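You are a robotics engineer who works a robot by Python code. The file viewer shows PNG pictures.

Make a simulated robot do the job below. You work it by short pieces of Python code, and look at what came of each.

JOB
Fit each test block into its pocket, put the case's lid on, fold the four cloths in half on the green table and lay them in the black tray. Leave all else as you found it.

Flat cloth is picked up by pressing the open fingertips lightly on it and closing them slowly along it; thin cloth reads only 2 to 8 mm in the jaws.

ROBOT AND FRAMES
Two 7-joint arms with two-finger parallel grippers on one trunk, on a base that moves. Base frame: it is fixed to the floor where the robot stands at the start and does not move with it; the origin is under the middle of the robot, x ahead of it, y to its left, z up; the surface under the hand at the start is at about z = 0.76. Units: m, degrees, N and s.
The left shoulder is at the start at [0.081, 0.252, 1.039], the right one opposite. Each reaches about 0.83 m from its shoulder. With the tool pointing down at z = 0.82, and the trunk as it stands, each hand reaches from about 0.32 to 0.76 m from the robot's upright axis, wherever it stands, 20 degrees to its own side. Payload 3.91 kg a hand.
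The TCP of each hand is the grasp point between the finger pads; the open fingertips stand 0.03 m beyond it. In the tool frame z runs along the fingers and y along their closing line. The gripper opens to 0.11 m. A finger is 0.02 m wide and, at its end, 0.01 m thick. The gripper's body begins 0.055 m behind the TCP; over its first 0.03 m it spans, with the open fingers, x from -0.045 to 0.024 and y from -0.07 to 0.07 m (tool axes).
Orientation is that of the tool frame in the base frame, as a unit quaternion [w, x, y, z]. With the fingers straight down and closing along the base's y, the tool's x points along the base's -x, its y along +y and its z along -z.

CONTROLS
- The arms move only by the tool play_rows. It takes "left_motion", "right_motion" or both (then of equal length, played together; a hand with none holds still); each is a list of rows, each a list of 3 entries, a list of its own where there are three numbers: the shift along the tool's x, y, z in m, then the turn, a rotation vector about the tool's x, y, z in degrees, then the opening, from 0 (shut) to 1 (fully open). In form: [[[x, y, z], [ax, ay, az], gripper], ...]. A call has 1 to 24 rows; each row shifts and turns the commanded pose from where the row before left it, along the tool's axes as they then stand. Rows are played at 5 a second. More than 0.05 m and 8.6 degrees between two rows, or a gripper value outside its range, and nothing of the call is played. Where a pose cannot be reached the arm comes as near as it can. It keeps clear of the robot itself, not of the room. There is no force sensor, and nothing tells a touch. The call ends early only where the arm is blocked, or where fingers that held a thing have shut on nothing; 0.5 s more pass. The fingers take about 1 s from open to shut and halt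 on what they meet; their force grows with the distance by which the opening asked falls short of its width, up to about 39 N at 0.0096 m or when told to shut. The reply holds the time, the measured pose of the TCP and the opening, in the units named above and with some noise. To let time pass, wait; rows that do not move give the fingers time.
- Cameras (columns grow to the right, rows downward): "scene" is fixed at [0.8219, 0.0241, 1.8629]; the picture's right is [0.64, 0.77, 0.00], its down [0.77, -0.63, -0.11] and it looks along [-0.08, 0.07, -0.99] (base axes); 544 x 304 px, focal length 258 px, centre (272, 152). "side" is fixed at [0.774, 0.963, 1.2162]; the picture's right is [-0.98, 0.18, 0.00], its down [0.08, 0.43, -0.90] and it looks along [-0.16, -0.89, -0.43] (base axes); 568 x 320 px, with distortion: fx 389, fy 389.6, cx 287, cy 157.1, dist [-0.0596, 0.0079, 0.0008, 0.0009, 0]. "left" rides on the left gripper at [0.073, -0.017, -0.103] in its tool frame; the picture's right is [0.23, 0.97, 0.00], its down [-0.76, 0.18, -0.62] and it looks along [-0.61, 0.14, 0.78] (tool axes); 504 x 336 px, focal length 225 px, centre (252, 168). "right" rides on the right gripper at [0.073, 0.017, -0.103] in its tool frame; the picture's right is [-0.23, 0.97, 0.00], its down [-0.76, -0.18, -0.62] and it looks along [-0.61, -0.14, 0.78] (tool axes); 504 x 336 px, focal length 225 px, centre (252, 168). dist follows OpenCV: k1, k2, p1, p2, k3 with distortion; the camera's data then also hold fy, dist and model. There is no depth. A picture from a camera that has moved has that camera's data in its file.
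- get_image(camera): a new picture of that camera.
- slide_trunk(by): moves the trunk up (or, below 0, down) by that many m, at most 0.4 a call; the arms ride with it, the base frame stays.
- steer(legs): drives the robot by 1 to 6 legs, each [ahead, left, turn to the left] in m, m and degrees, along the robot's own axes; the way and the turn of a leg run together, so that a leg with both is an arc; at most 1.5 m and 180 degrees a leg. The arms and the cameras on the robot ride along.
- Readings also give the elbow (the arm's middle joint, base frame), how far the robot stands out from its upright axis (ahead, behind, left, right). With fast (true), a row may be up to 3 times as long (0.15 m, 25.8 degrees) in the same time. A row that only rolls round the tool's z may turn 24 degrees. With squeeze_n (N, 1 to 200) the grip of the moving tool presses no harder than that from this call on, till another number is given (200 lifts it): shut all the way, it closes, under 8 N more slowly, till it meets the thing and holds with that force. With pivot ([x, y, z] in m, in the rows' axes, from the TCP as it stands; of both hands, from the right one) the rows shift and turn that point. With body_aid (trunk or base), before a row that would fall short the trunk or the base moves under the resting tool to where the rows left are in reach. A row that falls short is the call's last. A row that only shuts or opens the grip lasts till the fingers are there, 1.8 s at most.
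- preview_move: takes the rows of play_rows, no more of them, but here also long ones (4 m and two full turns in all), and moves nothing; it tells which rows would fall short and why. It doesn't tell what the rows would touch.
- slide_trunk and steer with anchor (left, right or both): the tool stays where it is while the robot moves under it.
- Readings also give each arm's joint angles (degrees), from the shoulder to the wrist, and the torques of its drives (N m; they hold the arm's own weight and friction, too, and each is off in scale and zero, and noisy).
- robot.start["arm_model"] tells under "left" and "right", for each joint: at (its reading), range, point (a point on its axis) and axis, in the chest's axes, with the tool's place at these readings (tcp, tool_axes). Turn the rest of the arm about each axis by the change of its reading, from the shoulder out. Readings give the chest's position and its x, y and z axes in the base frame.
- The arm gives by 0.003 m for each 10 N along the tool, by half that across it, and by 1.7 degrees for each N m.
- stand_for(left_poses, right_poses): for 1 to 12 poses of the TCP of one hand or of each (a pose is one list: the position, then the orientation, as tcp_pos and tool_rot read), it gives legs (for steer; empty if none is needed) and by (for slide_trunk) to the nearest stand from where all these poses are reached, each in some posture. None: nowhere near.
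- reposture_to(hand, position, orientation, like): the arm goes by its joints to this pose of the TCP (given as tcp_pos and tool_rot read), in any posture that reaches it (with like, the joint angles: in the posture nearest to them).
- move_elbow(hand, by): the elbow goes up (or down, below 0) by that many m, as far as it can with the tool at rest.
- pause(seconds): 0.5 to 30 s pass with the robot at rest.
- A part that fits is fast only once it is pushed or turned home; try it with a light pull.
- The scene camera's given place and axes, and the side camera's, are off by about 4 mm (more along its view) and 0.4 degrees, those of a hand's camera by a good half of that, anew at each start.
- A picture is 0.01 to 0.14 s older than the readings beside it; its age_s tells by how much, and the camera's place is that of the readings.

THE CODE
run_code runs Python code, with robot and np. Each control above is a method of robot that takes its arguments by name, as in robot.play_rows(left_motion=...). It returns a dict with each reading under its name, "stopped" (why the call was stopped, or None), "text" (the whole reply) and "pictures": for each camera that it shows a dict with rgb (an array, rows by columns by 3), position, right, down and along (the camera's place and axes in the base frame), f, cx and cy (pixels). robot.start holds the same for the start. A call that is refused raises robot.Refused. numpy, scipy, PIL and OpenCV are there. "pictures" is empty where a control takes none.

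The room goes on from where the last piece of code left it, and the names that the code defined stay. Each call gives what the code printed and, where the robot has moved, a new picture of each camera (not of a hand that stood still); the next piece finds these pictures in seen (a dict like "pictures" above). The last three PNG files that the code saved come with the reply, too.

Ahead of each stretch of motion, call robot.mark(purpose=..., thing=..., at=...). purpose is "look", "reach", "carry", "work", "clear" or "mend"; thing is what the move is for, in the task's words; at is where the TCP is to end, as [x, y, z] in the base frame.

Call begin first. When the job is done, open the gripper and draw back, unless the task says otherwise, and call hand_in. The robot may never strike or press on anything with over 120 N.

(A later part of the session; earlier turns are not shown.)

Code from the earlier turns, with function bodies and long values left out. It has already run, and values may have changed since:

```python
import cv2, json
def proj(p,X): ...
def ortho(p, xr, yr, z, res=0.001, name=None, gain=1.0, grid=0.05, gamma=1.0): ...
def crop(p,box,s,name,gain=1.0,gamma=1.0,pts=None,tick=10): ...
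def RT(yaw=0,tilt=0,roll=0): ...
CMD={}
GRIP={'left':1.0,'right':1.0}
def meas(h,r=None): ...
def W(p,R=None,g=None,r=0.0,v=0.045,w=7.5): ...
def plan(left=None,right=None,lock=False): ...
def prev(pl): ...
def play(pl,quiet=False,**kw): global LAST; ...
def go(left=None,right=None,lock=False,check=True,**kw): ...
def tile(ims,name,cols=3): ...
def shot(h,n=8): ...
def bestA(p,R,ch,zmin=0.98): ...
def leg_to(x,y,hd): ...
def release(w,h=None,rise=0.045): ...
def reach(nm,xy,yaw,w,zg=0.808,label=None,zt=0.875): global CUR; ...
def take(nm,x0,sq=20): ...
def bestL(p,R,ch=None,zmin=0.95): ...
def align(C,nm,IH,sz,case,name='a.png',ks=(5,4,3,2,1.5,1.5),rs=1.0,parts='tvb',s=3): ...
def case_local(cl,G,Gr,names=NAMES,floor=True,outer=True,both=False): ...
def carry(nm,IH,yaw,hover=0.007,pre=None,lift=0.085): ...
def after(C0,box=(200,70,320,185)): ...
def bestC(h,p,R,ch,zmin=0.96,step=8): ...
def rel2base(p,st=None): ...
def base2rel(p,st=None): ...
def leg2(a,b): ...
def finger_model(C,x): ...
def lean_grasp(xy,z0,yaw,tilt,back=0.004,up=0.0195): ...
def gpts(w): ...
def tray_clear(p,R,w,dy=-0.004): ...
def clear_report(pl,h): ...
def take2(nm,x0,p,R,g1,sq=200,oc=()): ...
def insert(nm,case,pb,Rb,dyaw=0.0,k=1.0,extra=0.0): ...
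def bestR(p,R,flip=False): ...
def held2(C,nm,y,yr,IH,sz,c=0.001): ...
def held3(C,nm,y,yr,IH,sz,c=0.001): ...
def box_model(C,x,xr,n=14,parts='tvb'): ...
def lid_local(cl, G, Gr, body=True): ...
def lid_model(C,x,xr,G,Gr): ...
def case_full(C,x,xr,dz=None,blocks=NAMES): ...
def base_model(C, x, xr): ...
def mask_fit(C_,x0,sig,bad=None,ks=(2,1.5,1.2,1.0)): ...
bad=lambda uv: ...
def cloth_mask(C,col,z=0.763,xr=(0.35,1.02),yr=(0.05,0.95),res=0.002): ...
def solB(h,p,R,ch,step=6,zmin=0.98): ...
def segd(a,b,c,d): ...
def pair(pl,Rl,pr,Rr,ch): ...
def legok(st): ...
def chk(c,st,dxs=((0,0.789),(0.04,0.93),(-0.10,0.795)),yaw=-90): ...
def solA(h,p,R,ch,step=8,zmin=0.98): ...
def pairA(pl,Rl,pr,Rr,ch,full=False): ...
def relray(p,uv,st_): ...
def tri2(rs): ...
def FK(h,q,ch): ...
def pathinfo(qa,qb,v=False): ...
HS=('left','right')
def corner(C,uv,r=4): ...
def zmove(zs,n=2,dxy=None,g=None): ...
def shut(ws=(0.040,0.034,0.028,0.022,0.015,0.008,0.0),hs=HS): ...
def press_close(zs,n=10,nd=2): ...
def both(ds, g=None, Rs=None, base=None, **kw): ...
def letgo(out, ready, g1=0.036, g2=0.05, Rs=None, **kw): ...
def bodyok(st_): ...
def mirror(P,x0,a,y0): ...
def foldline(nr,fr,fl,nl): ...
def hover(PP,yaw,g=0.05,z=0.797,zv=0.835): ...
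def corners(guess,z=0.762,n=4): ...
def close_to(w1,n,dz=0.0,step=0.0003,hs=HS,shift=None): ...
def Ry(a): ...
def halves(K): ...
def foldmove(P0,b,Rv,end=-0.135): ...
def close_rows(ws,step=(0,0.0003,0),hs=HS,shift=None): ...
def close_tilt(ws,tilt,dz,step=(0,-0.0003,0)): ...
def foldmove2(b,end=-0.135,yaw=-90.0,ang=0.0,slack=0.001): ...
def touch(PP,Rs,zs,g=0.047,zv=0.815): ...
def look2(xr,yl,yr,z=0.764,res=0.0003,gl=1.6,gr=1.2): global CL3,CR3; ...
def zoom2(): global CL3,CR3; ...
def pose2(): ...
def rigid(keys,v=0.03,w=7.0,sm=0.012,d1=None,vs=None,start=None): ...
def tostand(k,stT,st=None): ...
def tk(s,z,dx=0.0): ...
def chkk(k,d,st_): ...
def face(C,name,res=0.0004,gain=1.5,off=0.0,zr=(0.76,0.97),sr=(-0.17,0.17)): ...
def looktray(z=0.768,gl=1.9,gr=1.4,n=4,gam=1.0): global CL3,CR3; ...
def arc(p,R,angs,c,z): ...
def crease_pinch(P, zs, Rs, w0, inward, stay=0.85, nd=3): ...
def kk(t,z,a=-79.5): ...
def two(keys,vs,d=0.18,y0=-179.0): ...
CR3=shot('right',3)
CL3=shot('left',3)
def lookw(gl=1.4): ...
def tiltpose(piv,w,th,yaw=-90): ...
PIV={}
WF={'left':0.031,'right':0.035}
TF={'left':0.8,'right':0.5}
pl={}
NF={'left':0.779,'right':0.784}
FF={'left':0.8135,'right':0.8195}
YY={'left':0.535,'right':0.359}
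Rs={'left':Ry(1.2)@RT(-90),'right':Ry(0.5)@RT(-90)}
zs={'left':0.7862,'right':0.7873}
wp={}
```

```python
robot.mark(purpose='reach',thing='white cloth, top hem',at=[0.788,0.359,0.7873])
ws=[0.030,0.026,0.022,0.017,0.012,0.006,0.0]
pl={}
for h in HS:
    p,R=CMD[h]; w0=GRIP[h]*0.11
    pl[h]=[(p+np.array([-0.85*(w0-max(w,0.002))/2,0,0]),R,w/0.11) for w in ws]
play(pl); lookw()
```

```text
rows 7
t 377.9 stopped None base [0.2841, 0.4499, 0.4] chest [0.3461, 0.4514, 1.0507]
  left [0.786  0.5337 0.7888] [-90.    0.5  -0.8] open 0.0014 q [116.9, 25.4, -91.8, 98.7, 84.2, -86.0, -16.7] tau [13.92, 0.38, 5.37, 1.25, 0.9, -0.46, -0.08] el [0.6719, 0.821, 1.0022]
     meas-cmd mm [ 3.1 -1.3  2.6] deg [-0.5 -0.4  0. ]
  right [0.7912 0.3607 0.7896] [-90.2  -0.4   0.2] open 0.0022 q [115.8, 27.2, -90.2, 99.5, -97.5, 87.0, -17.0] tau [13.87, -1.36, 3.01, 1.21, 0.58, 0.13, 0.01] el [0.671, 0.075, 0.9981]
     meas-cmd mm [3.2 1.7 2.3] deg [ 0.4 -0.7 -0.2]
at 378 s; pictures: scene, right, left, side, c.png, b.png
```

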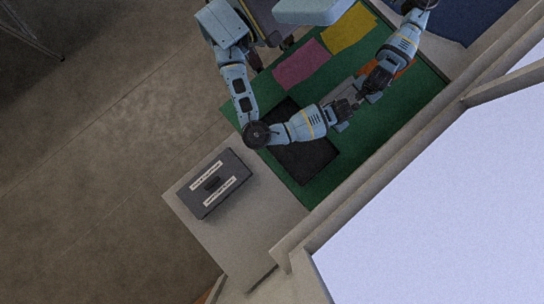

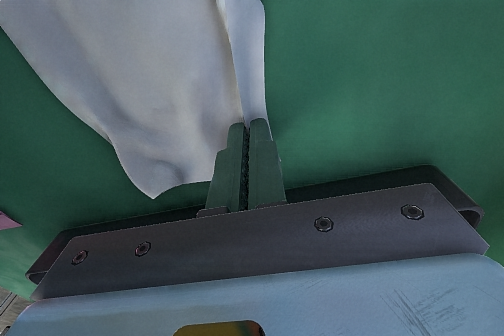

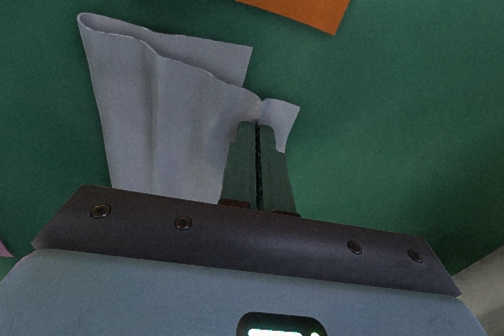

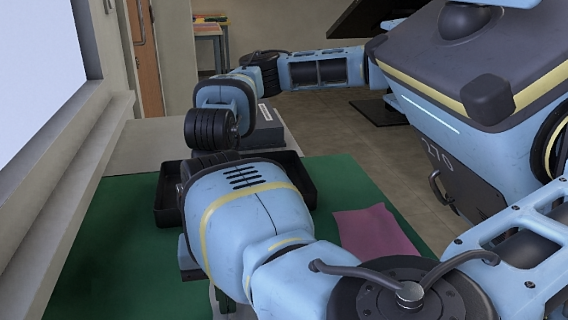

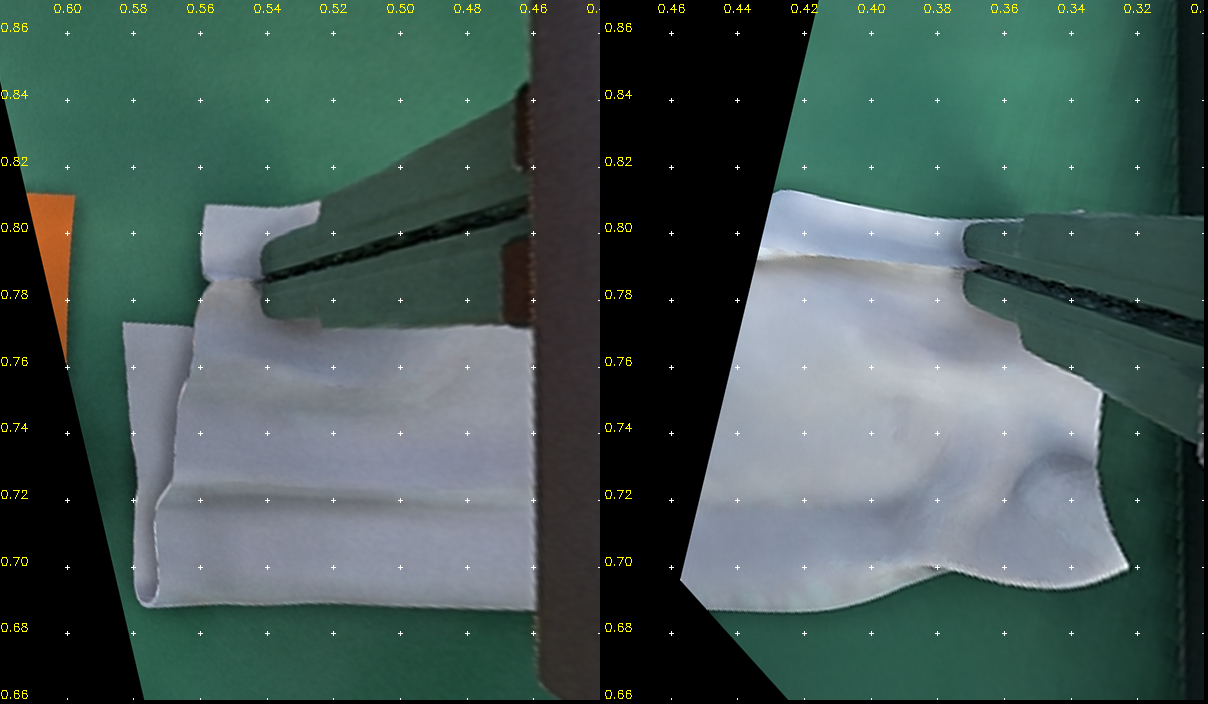

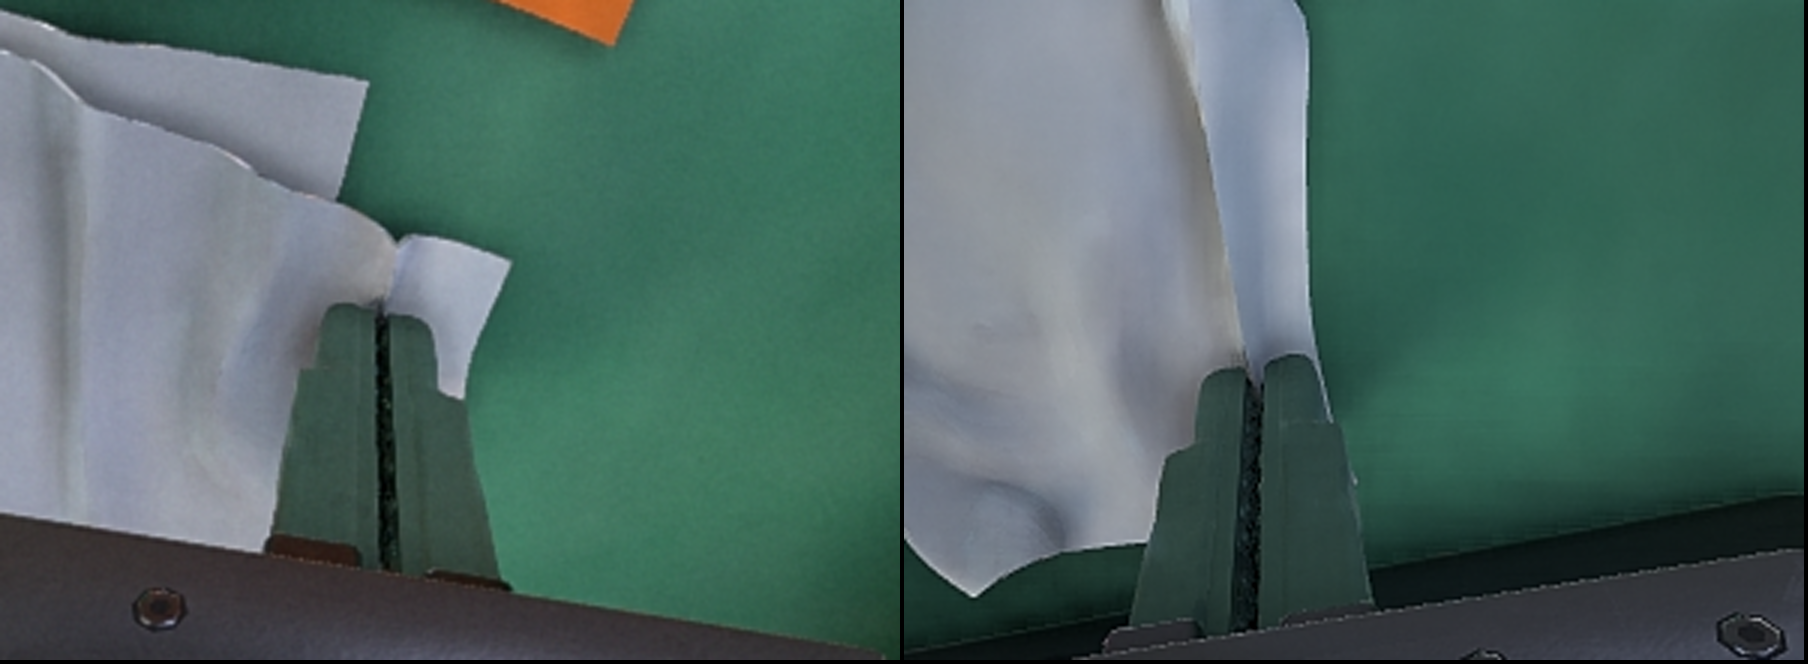

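```python
robot.mark(purpose='work',thing='white cloth',at=[0.78,0.358,0.86])
wp={}
for h,y in(('left',0.542),('right',0.358)):
    p=meas(h)[0]
    wp[h]=[W([p[0],CMD[h][0][1],0.80],RT(-90),0,r=0.008,v=0.012),W([0.78,y,0.86],RT(-90),0,v=0.02)]
go(left=wp['left'],right=wp['right'],lock=True)
def raw2():
    global CL3,CR3
    CL3=shot('left',6); CR3=shot('right',6)
    tile([cv2.resize(np.clip(np.asarray(CL3['rgb'],np.float32)*1.5,0,255).astype(np.uint8)[0:220,100:400],None,fx=3,fy=3,interpolation=cv2.INTER_CUBIC),cv2.resize(np.asarray(CR3['rgb']).astype(np.uint8)[0:220,100:400],None,fx=3,fy=3,interpolation=cv2.INTER_CUBIC)],'b.png',2)
raw2()
```

```text
rows 6
t 379.6 stopped None base [0.2841, 0.4499, 0.4] chest [0.3461, 0.4514, 1.0514]
  left [0.7803 0.5411 0.8607] [-90.2   0.8   0.2] open 0.0014 q [123.0, 27.4, -87.6, 102.4, 90.2, -91.4, -15.4] tau [17.93, 1.69, 7.36, 0.02, -0.13, -0.84, -0.02] el [0.6701, 0.832, 1.0389]
     meas-cmd mm [ 0.3 -0.9  0.7] deg [-0.8 -0.2 -0.2]
  right [0.7802 0.3603 0.8597] [-90.   -0.5   0.2] open 0.0022 q [121.3, 28.2, -85.7, 103.1, -91.1, 93.1, -14.9] tau [19.27, 1.25, 4.58, -0.61, -0.25, 0.43, 0.0] el [0.6722, 0.07, 1.0311]
     meas-cmd mm [ 0.2  2.3 -0.3] deg [ 0.5 -0.2 -0. ]
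at 380 s; pictures: scene, right, left, side, b.png
```

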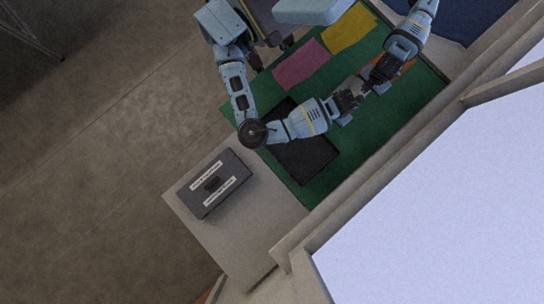

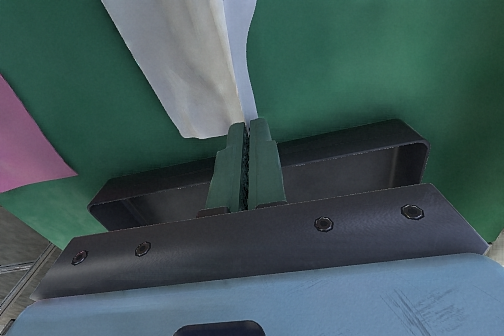

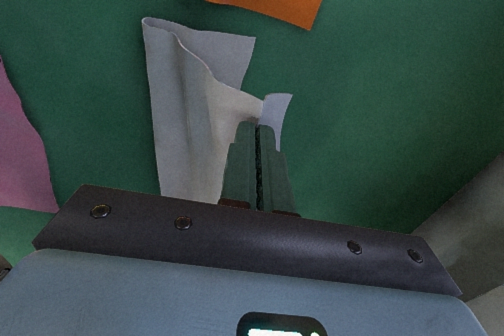

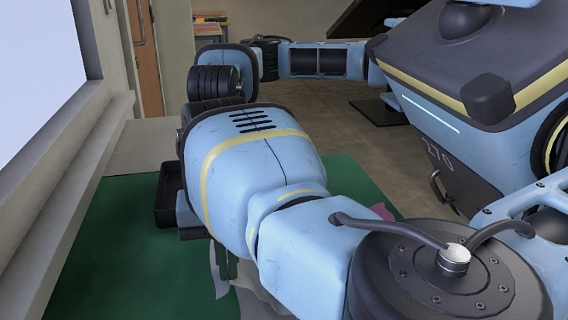

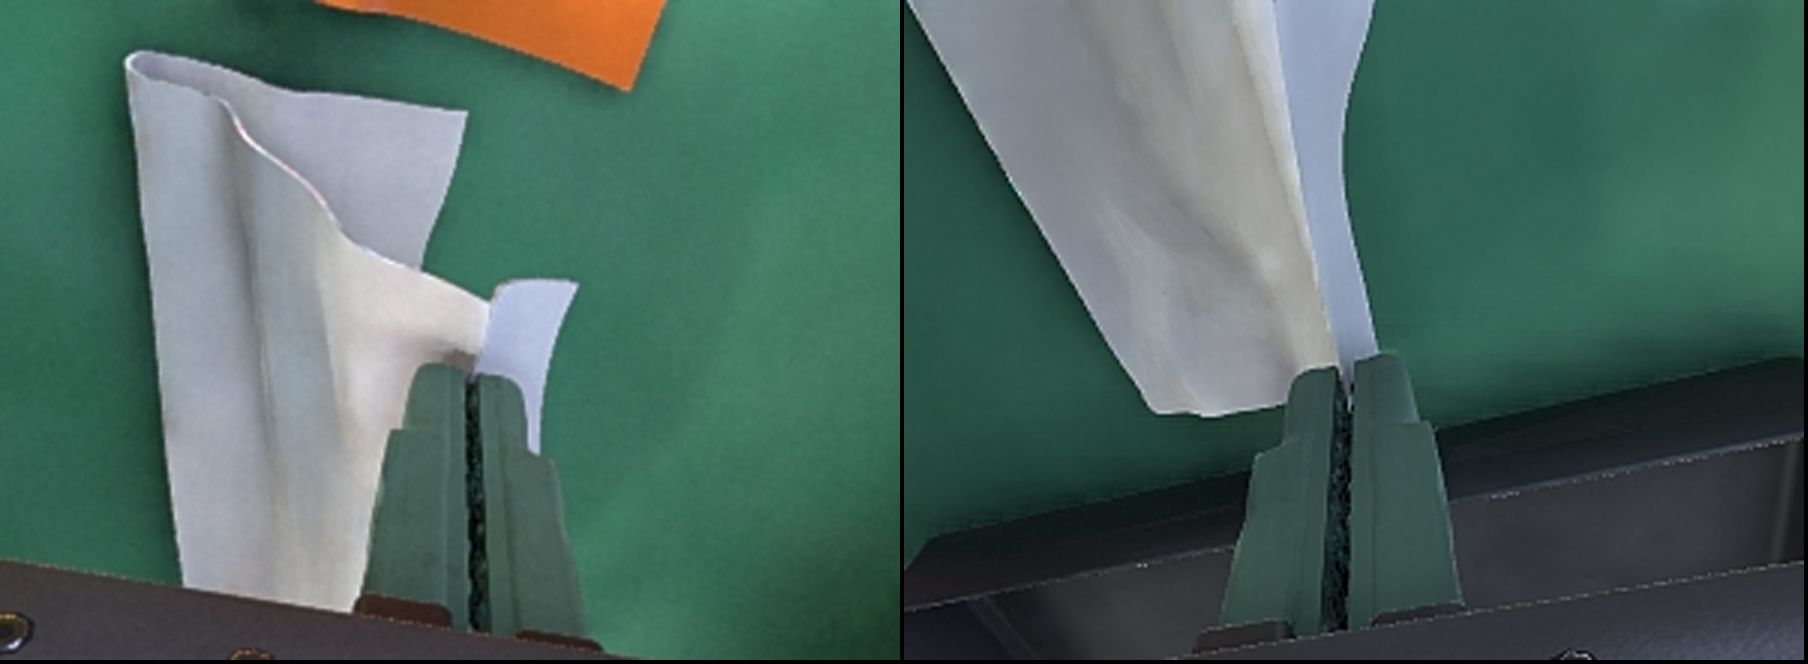

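```python
robot.mark(purpose='work',thing='white cloth',at=[0.765,0.356,0.975])
wp={h:[W([0.765,y,0.975],RT(-90),0,v=0.022)] for h,y in(('left',0.548),('right',0.356))}
go(left=wp['left'],right=wp['right'],lock=True)
raw2()
D=shot('side'); crop(D,(150,160,400,320),5,'a.png',gain=1.3)
a=ortho(CR3,(0.66,0.87),(0.28,0.48),0.762,0.0003,None,grid=0.02,gain=1.2);b=ortho(CL3,(0.66,0.87),(0.44,0.64),0.762,0.0003,None,grid=0.02,gain=1.5); tile([b,a],'c.png',2)
```

```text
rows 7
t 381.5 stopped None base [0.2841, 0.4499, 0.4] chest [0.3462, 0.4517, 1.0502]
  left [0.7644 0.546  0.9756] [-90.2   1.2   0.1] open 0.0014 q [133.3, 27.7, -80.3, 102.2, 101.8, -100.7, -14.0] tau [16.99, 4.0, 6.04, -2.2, -0.47, -2.15, -0.06] el [0.6641, 0.8341, 1.0961]
     meas-cmd mm [-0.6 -2.   0.6] deg [-1.2 -0.1 -0.2]
  right [0.7651 0.3601 0.9744] [-90.   -0.9   0.1] open 0.0022 q [131.9, 27.6, -78.7, 102.5, -79.2, 102.1, -12.9] tau [19.39, 4.85, 4.08, -2.25, -0.35, 1.55, -0.02] el [0.669, 0.0729, 1.09]
     meas-cmd mm [ 0.1  4.1 -0.6] deg [ 0.9 -0.1 -0. ]
at 382 s; pictures: scene, right, left, side, b.png, a.png, c.png
```

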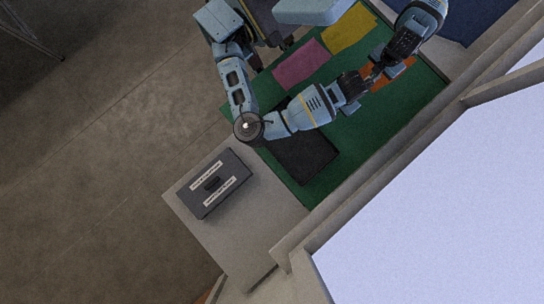

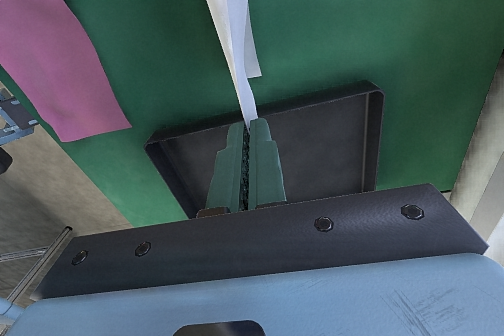

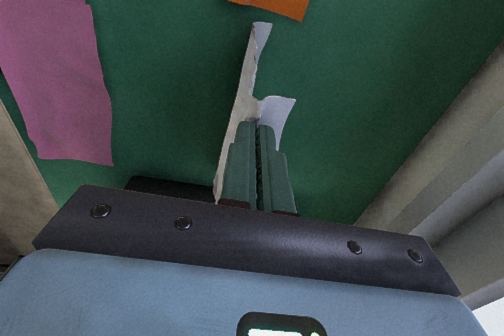

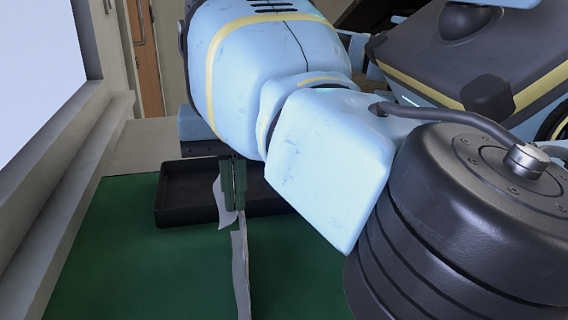

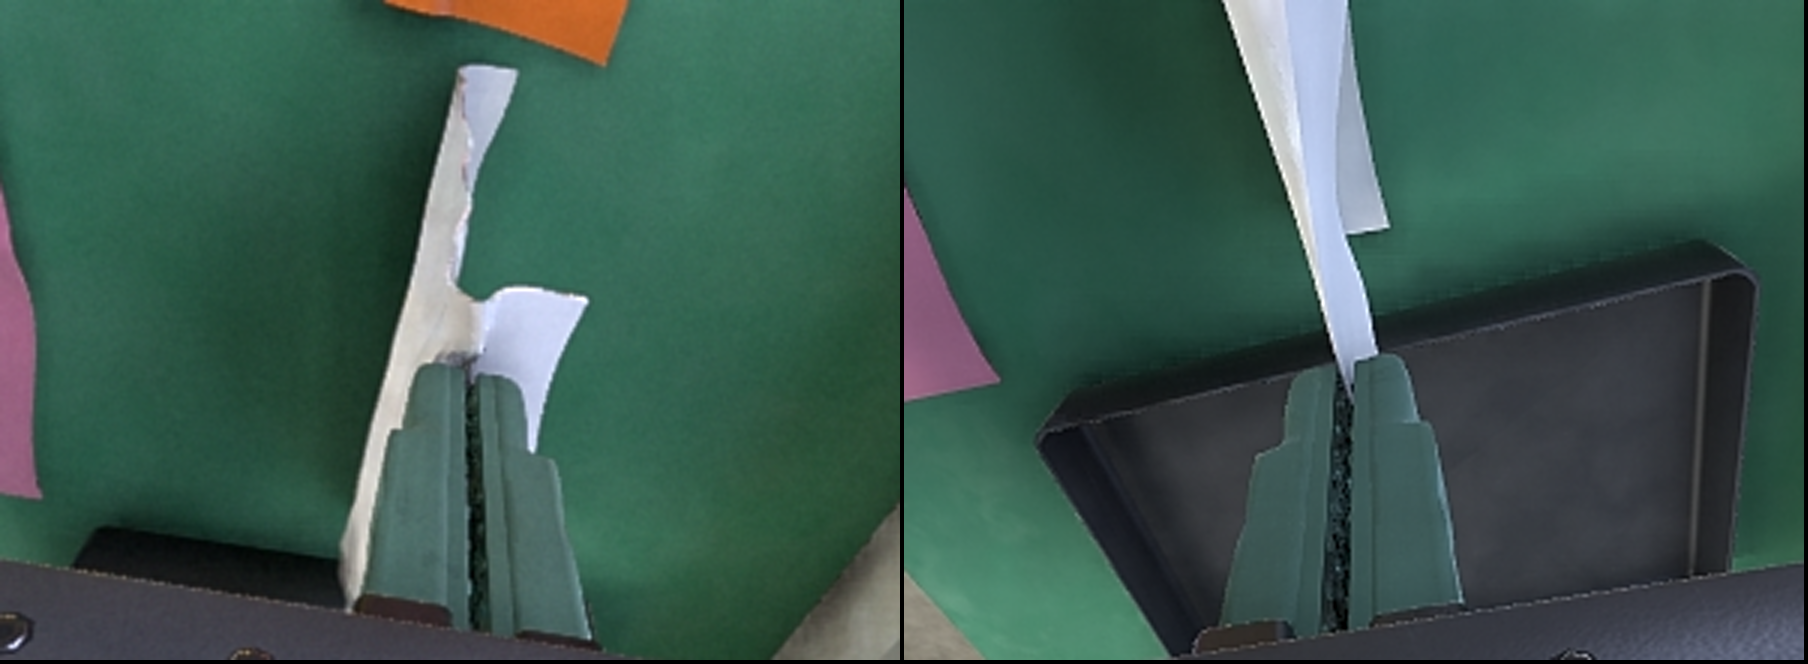

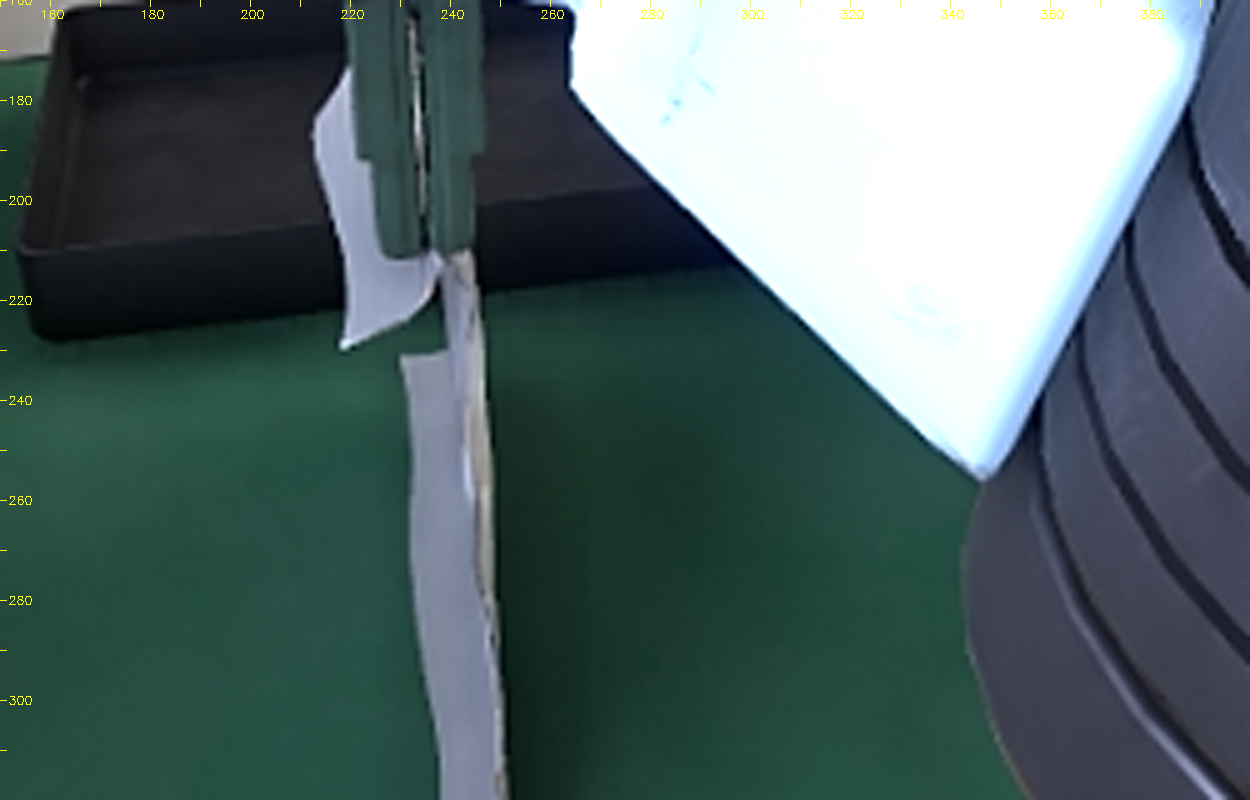

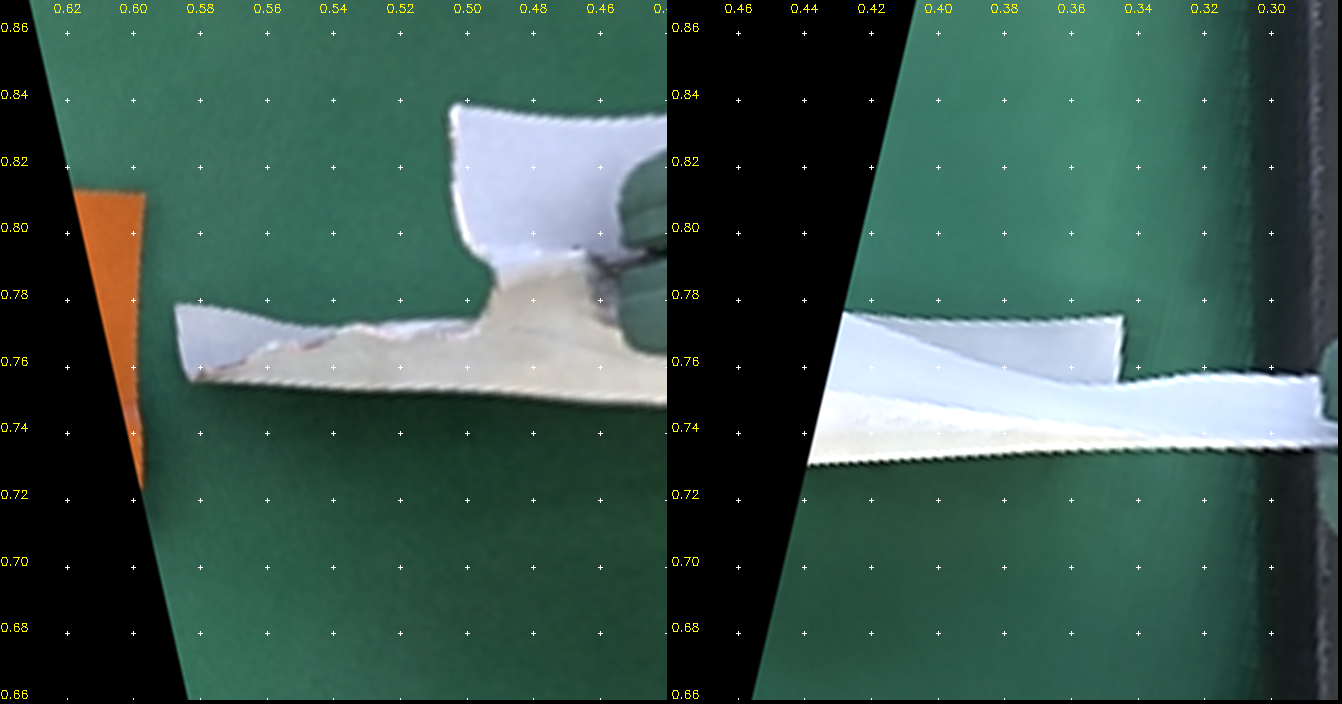

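```python
robot.mark(purpose='work',thing='white cloth',at=[0.729,0.3745,0.803])
wp={}
for h,y,dx in(('left',0.558,0.002),('right',0.375,-0.002)):
    z0=0.789
    wp[h]=[W([0.735+dx,y,z0+0.167],RT(-90),0,r=0.015,v=0.014),W([0.638+dx,y,z0+0.071],RT(-90),0,r=0.004,v=0.018),W([0.690+dx,y,z0+0.064],RT(-90),0,r=0.02,v=0.014),W([0.720+dx,y,z0+0.036],RT(-90),0,r=0.015,v=0.014),W([0.730+dx,y,z0+0.014],RT(-90),0,v=0.010)]
pl=plan(left=wp['left'],right=wp['right'],lock=True)
print([np.round(a[0],3).tolist() for a in pl['left']]); print(prev(pl))
```

```text
[[0.762, 0.549, 0.973], [0.753, 0.552, 0.967], [0.744, 0.555, 0.961], [0.734, 0.558, 0.952], [0.721, 0.558, 0.94], [0.708, 0.558, 0.927], [0.695, 0.558, 0.915], [0.683, 0.558, 0.902], [0.67, 0.558, 0.89], [0.657, 0.558, 0.877], [0.645, 0.558, 0.865], [0.651, 0.558, 0.859], [0.665, 0.558, 0.857], [0.678, 0.558, 0.855], [0.692, 0.558, 0.85], [0.703, 0.558, 0.842], [0.713, 0.558, 0.833], [0.722, 0.558, 0.823], [0.727, 0.558, 0.814], [0.731, 0.558, 0.806], [0.732, 0.558, 0.803]]
every row is in reach
at 382 s; pictures: scene, side
```

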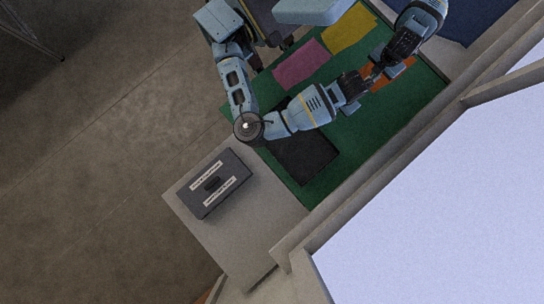

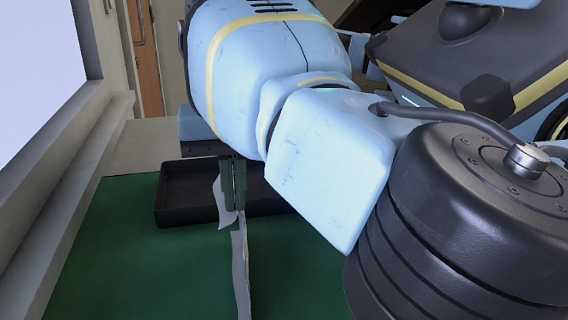

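```python
robot.mark(purpose='work',thing='white cloth',at=[0.636,0.375,0.86])
go(left=wp['left'][:1]+[dict(wp['left'][1],r=0)],right=wp['right'][:1]+[dict(wp['right'][1],r=0)],lock=True)
raw2()
a=ortho(CR3,(0.60,0.83),(0.30,0.48),0.762,0.0003,None,grid=0.02,gain=1.2);b=ortho(CL3,(0.60,0.83),(0.44,0.62),0.762,0.0003,None,grid=0.02,gain=1.5); tile([b,a],'c.png',2)
```

```text
rows 13
t 384.9 stopped None base [0.2841, 0.4499, 0.4] chest [0.3461, 0.4516, 1.052]
  left [0.6404 0.5567 0.8607] [-90.2   0.5   0.2] open 0.0014 q [123.7, 34.1, -88.2, 132.4, 91.2, -90.8, 8.0] tau [14.03, 0.17, 5.93, -0.45, 0.17, -0.81, -0.04] el [0.6531, 0.867, 1.043]
     meas-cmd mm [ 0.4 -1.3  0.7] deg [-0.5 -0.2 -0.2]
  right [0.6374 0.3768 0.8598] [-90.   -0.6   0.1] open 0.0022 q [122.1, 28.5, -86.9, 130.2, -89.5, 92.2, 11.9] tau [14.99, 1.28, 3.56, -0.51, 0.03, 0.46, -0.04] el [0.6708, 0.0688, 1.0348]
     meas-cmd mm [ 1.4  1.8 -0.2] deg [ 0.6 -0.1 -0. ]
at 385 s; pictures: scene, right, left, side, b.png, c.png
```

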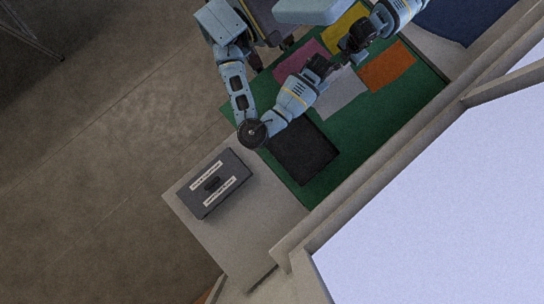

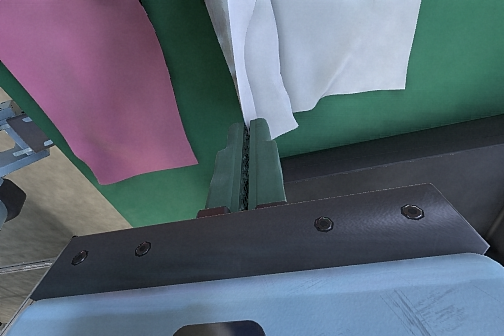

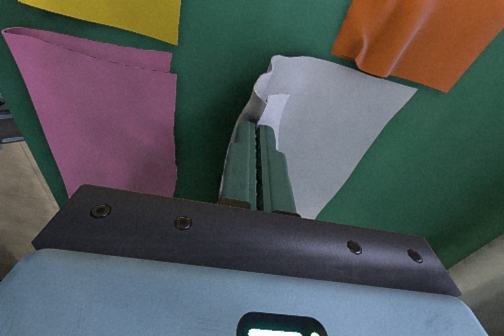

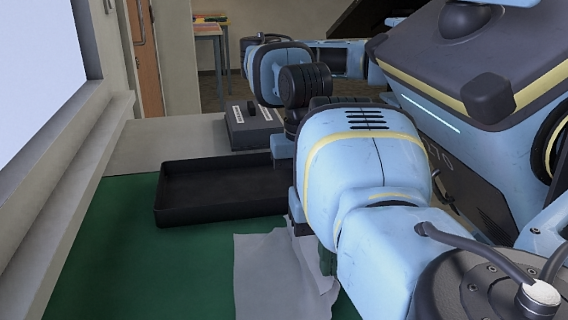

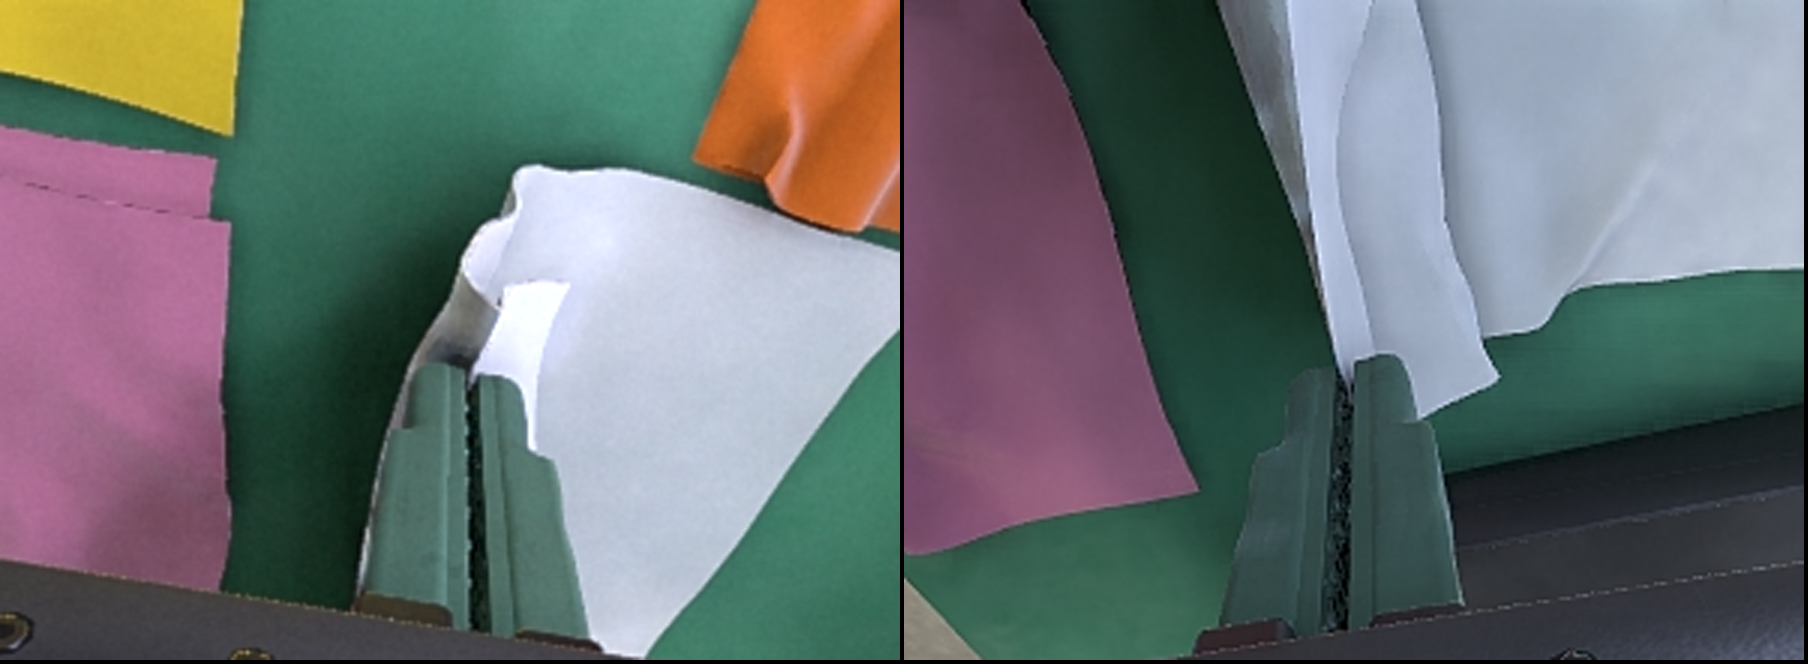

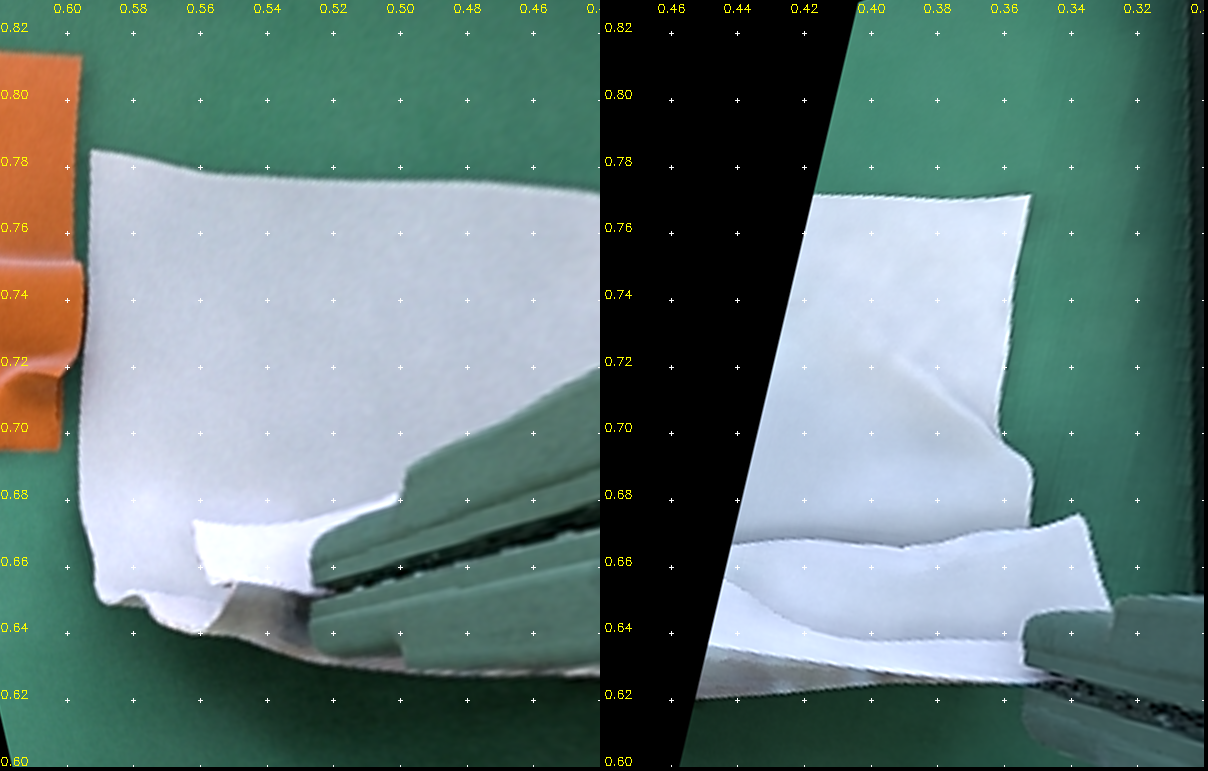

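```python
D=shot('side',12); crop(D,(215,195,365,320),8,'a.png',gain=1.5)
crop(CR3,(190,0,340,170),7,'b.png',gain=1.2)
S=shot('scene',12); ortho(S,(0.55,0.87),(0.28,0.66),0.762,res=0.0005,name='c.png',gain=1.5,grid=0.02)
```

```text
at 385 s; pictures: a.png, b.png, c.png
```

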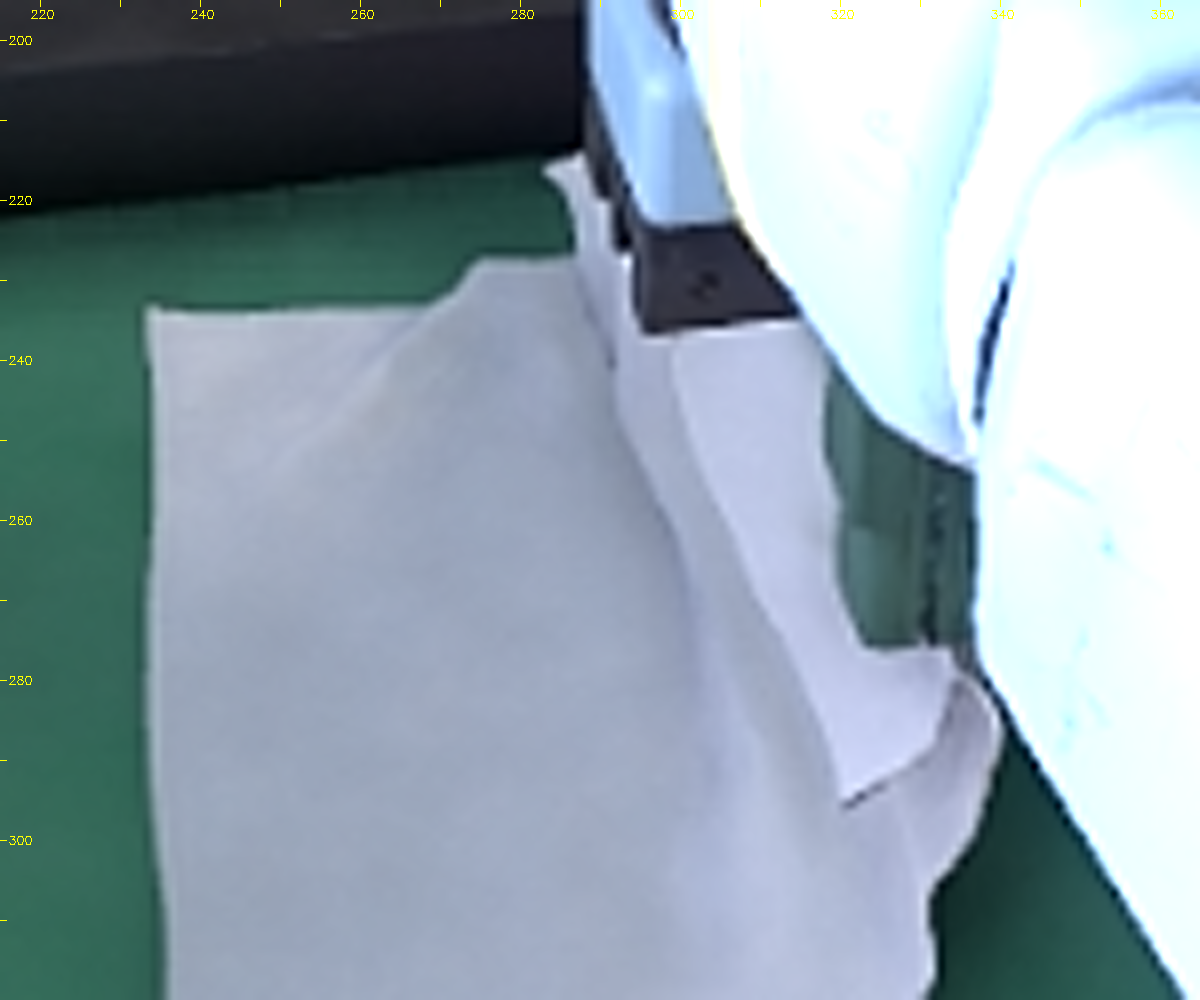

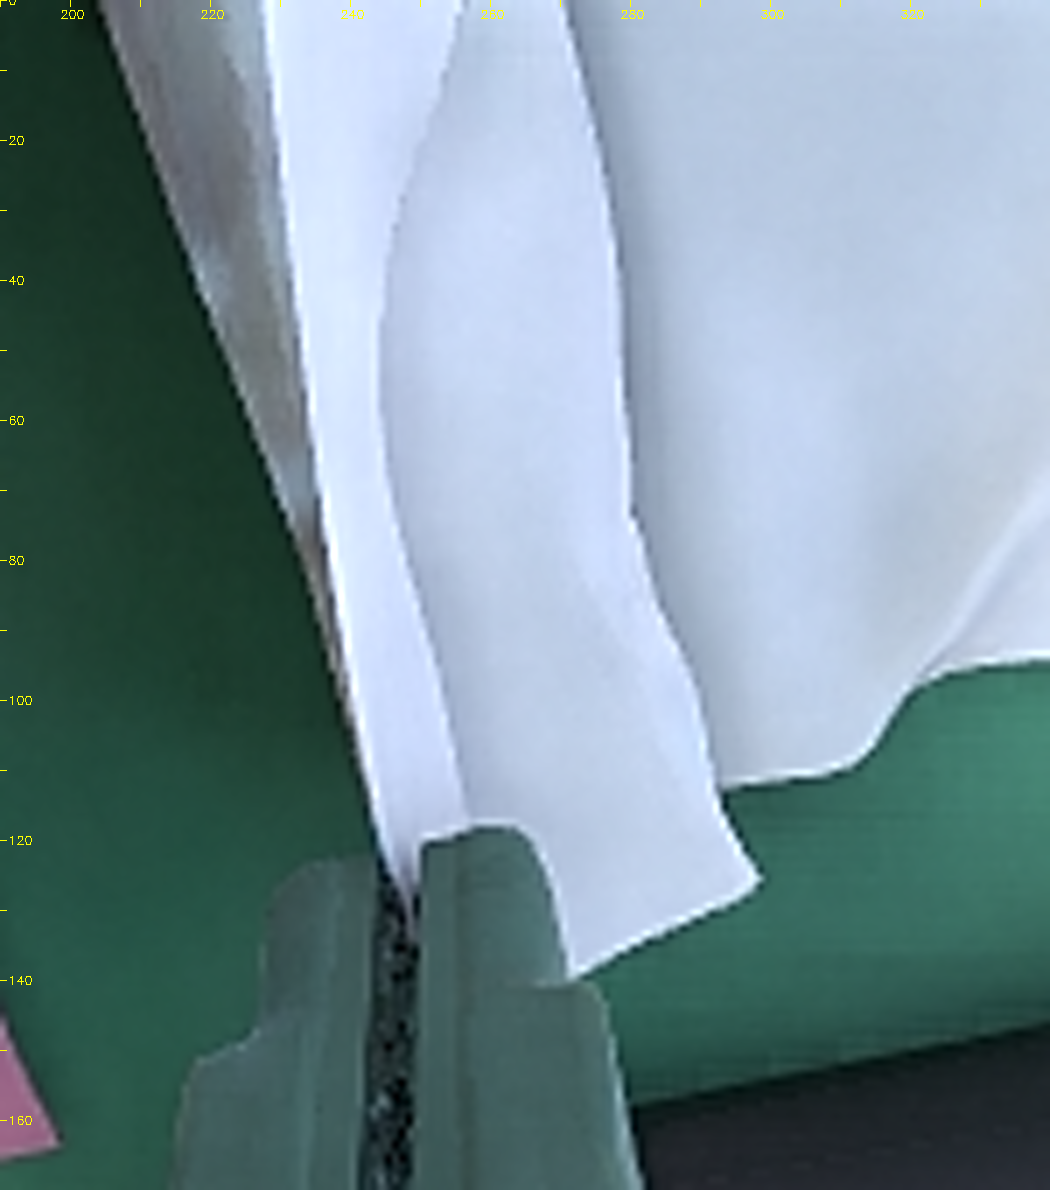

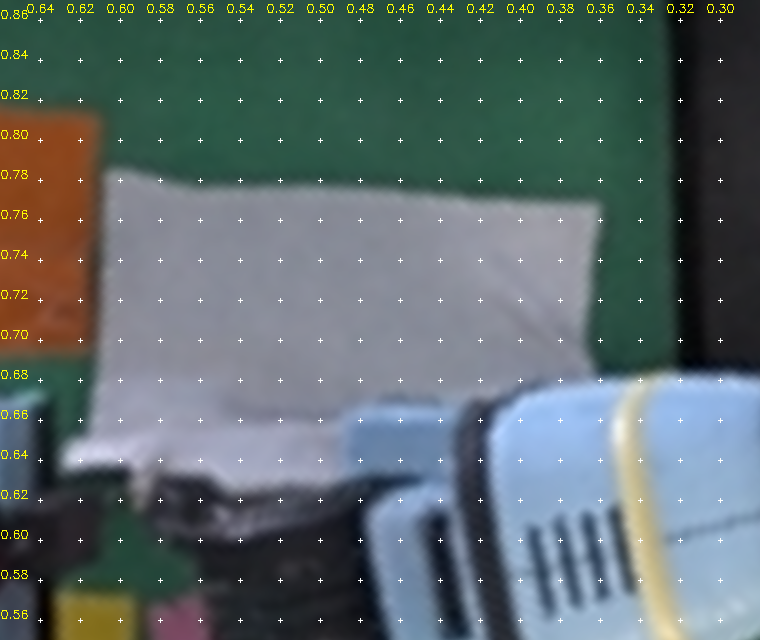

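```python
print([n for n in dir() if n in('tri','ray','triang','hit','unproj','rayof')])
from scipy.optimize import least_squares
def tri2(obs,x0):
    f=lambda X: np.concatenate([np.ravel(proj(C,np.array(X)))-np.array(uv) for C,uv in obs])
    r=least_squares(f,x0); return np.round(r.x,4),np.round(r.fun,1)
print(tri2([(CR3,(298.8,126)),(D,(283,216.3))],[0.66,0.35,0.79]))
print(tri2([(CR3,(310,110)),(D,(274.5,227.5))],[0.69,0.35,0.77]))
print(tri2([(CR3,(405.5,89)),(D,(233.5,233.5))],[0.77,0.35,0.76]))
```

```text
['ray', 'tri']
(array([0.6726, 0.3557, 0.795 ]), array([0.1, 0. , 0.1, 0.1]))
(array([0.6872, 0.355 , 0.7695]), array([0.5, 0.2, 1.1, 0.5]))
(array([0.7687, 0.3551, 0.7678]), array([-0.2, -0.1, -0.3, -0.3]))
at 385 s; pictures: none, as the robot has not moved
```

```python
robot.mark(purpose='work',thing='white cloth',at=[0.727,0.381,0.803])
wp={}
for h,y,dx in(('left',0.564,0.003),('right',0.381,-0.003)):
    z0=0.789
    wp[h]=[W([0.680+dx,y,z0+0.083],RT(-90),0,r=0.02,v=0.014),W([0.714+dx,y,z0+0.060],RT(-90),0,r=0.02,v=0.014),W([0.731+dx,y,z0+0.032],RT(-90),0,r=0.012,v=0.012),W([0.731+dx,y,z0+0.014],RT(-90),0,v=0.009)]
go(left=wp['left'],right=wp['right'],lock=True)
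def lookw(xr=(0.62,0.83),gl=1.4,z=0.763):
    look2(xr,(0.46,0.63),(0.31,0.48),gl=gl,z=z)
    tile([cv2.resize(np.clip(np.asarray(CL3['rgb'],np.float32)*1.5,0,255).astype(np.uint8)[0:220,70:370],None,fx=3,fy=3,interpolation=cv2.INTER_CUBIC),cv2.resize(np.asarray(CR3['rgb']).astype(np.uint8)[0:220,70:370],None,fx=3,fy=3,interpolation=cv2.INTER_CUBIC)],'b.png',2)
lookw()
```

```text
rows 13
t 388.0 stopped None base [0.2841, 0.4499, 0.4] chest [0.3461, 0.4515, 1.0504]
  left [0.7343 0.5624 0.804 ] [-90.2   0.4   0.1] open 0.0014 q [118.6, 33.1, -92.3, 113.8, 84.1, -86.7, -9.4] tau [15.69, 0.74, 6.88, -0.37, -0.23, -0.5, -0.07] el [0.6551, 0.862, 1.012]
     meas-cmd mm [ 0.3 -1.6  1. ] deg [-0.4 -0.1 -0.2]
  right [0.7288 0.3823 0.8028] [-90.   -0.2   0.1] open 0.0022 q [117.7, 26.8, -91.5, 111.6, -96.5, 87.8, -4.8] tau [17.43, 1.61, 4.66, 0.09, -0.09, 0.33, -0.16] el [0.6742, 0.0781, 1.0061]
     meas-cmd mm [ 0.8  1.3 -0.2] deg [ 0.2 -0.1 -0. ]
at 388 s; pictures: scene, right, left, side, c.png, b.png
```

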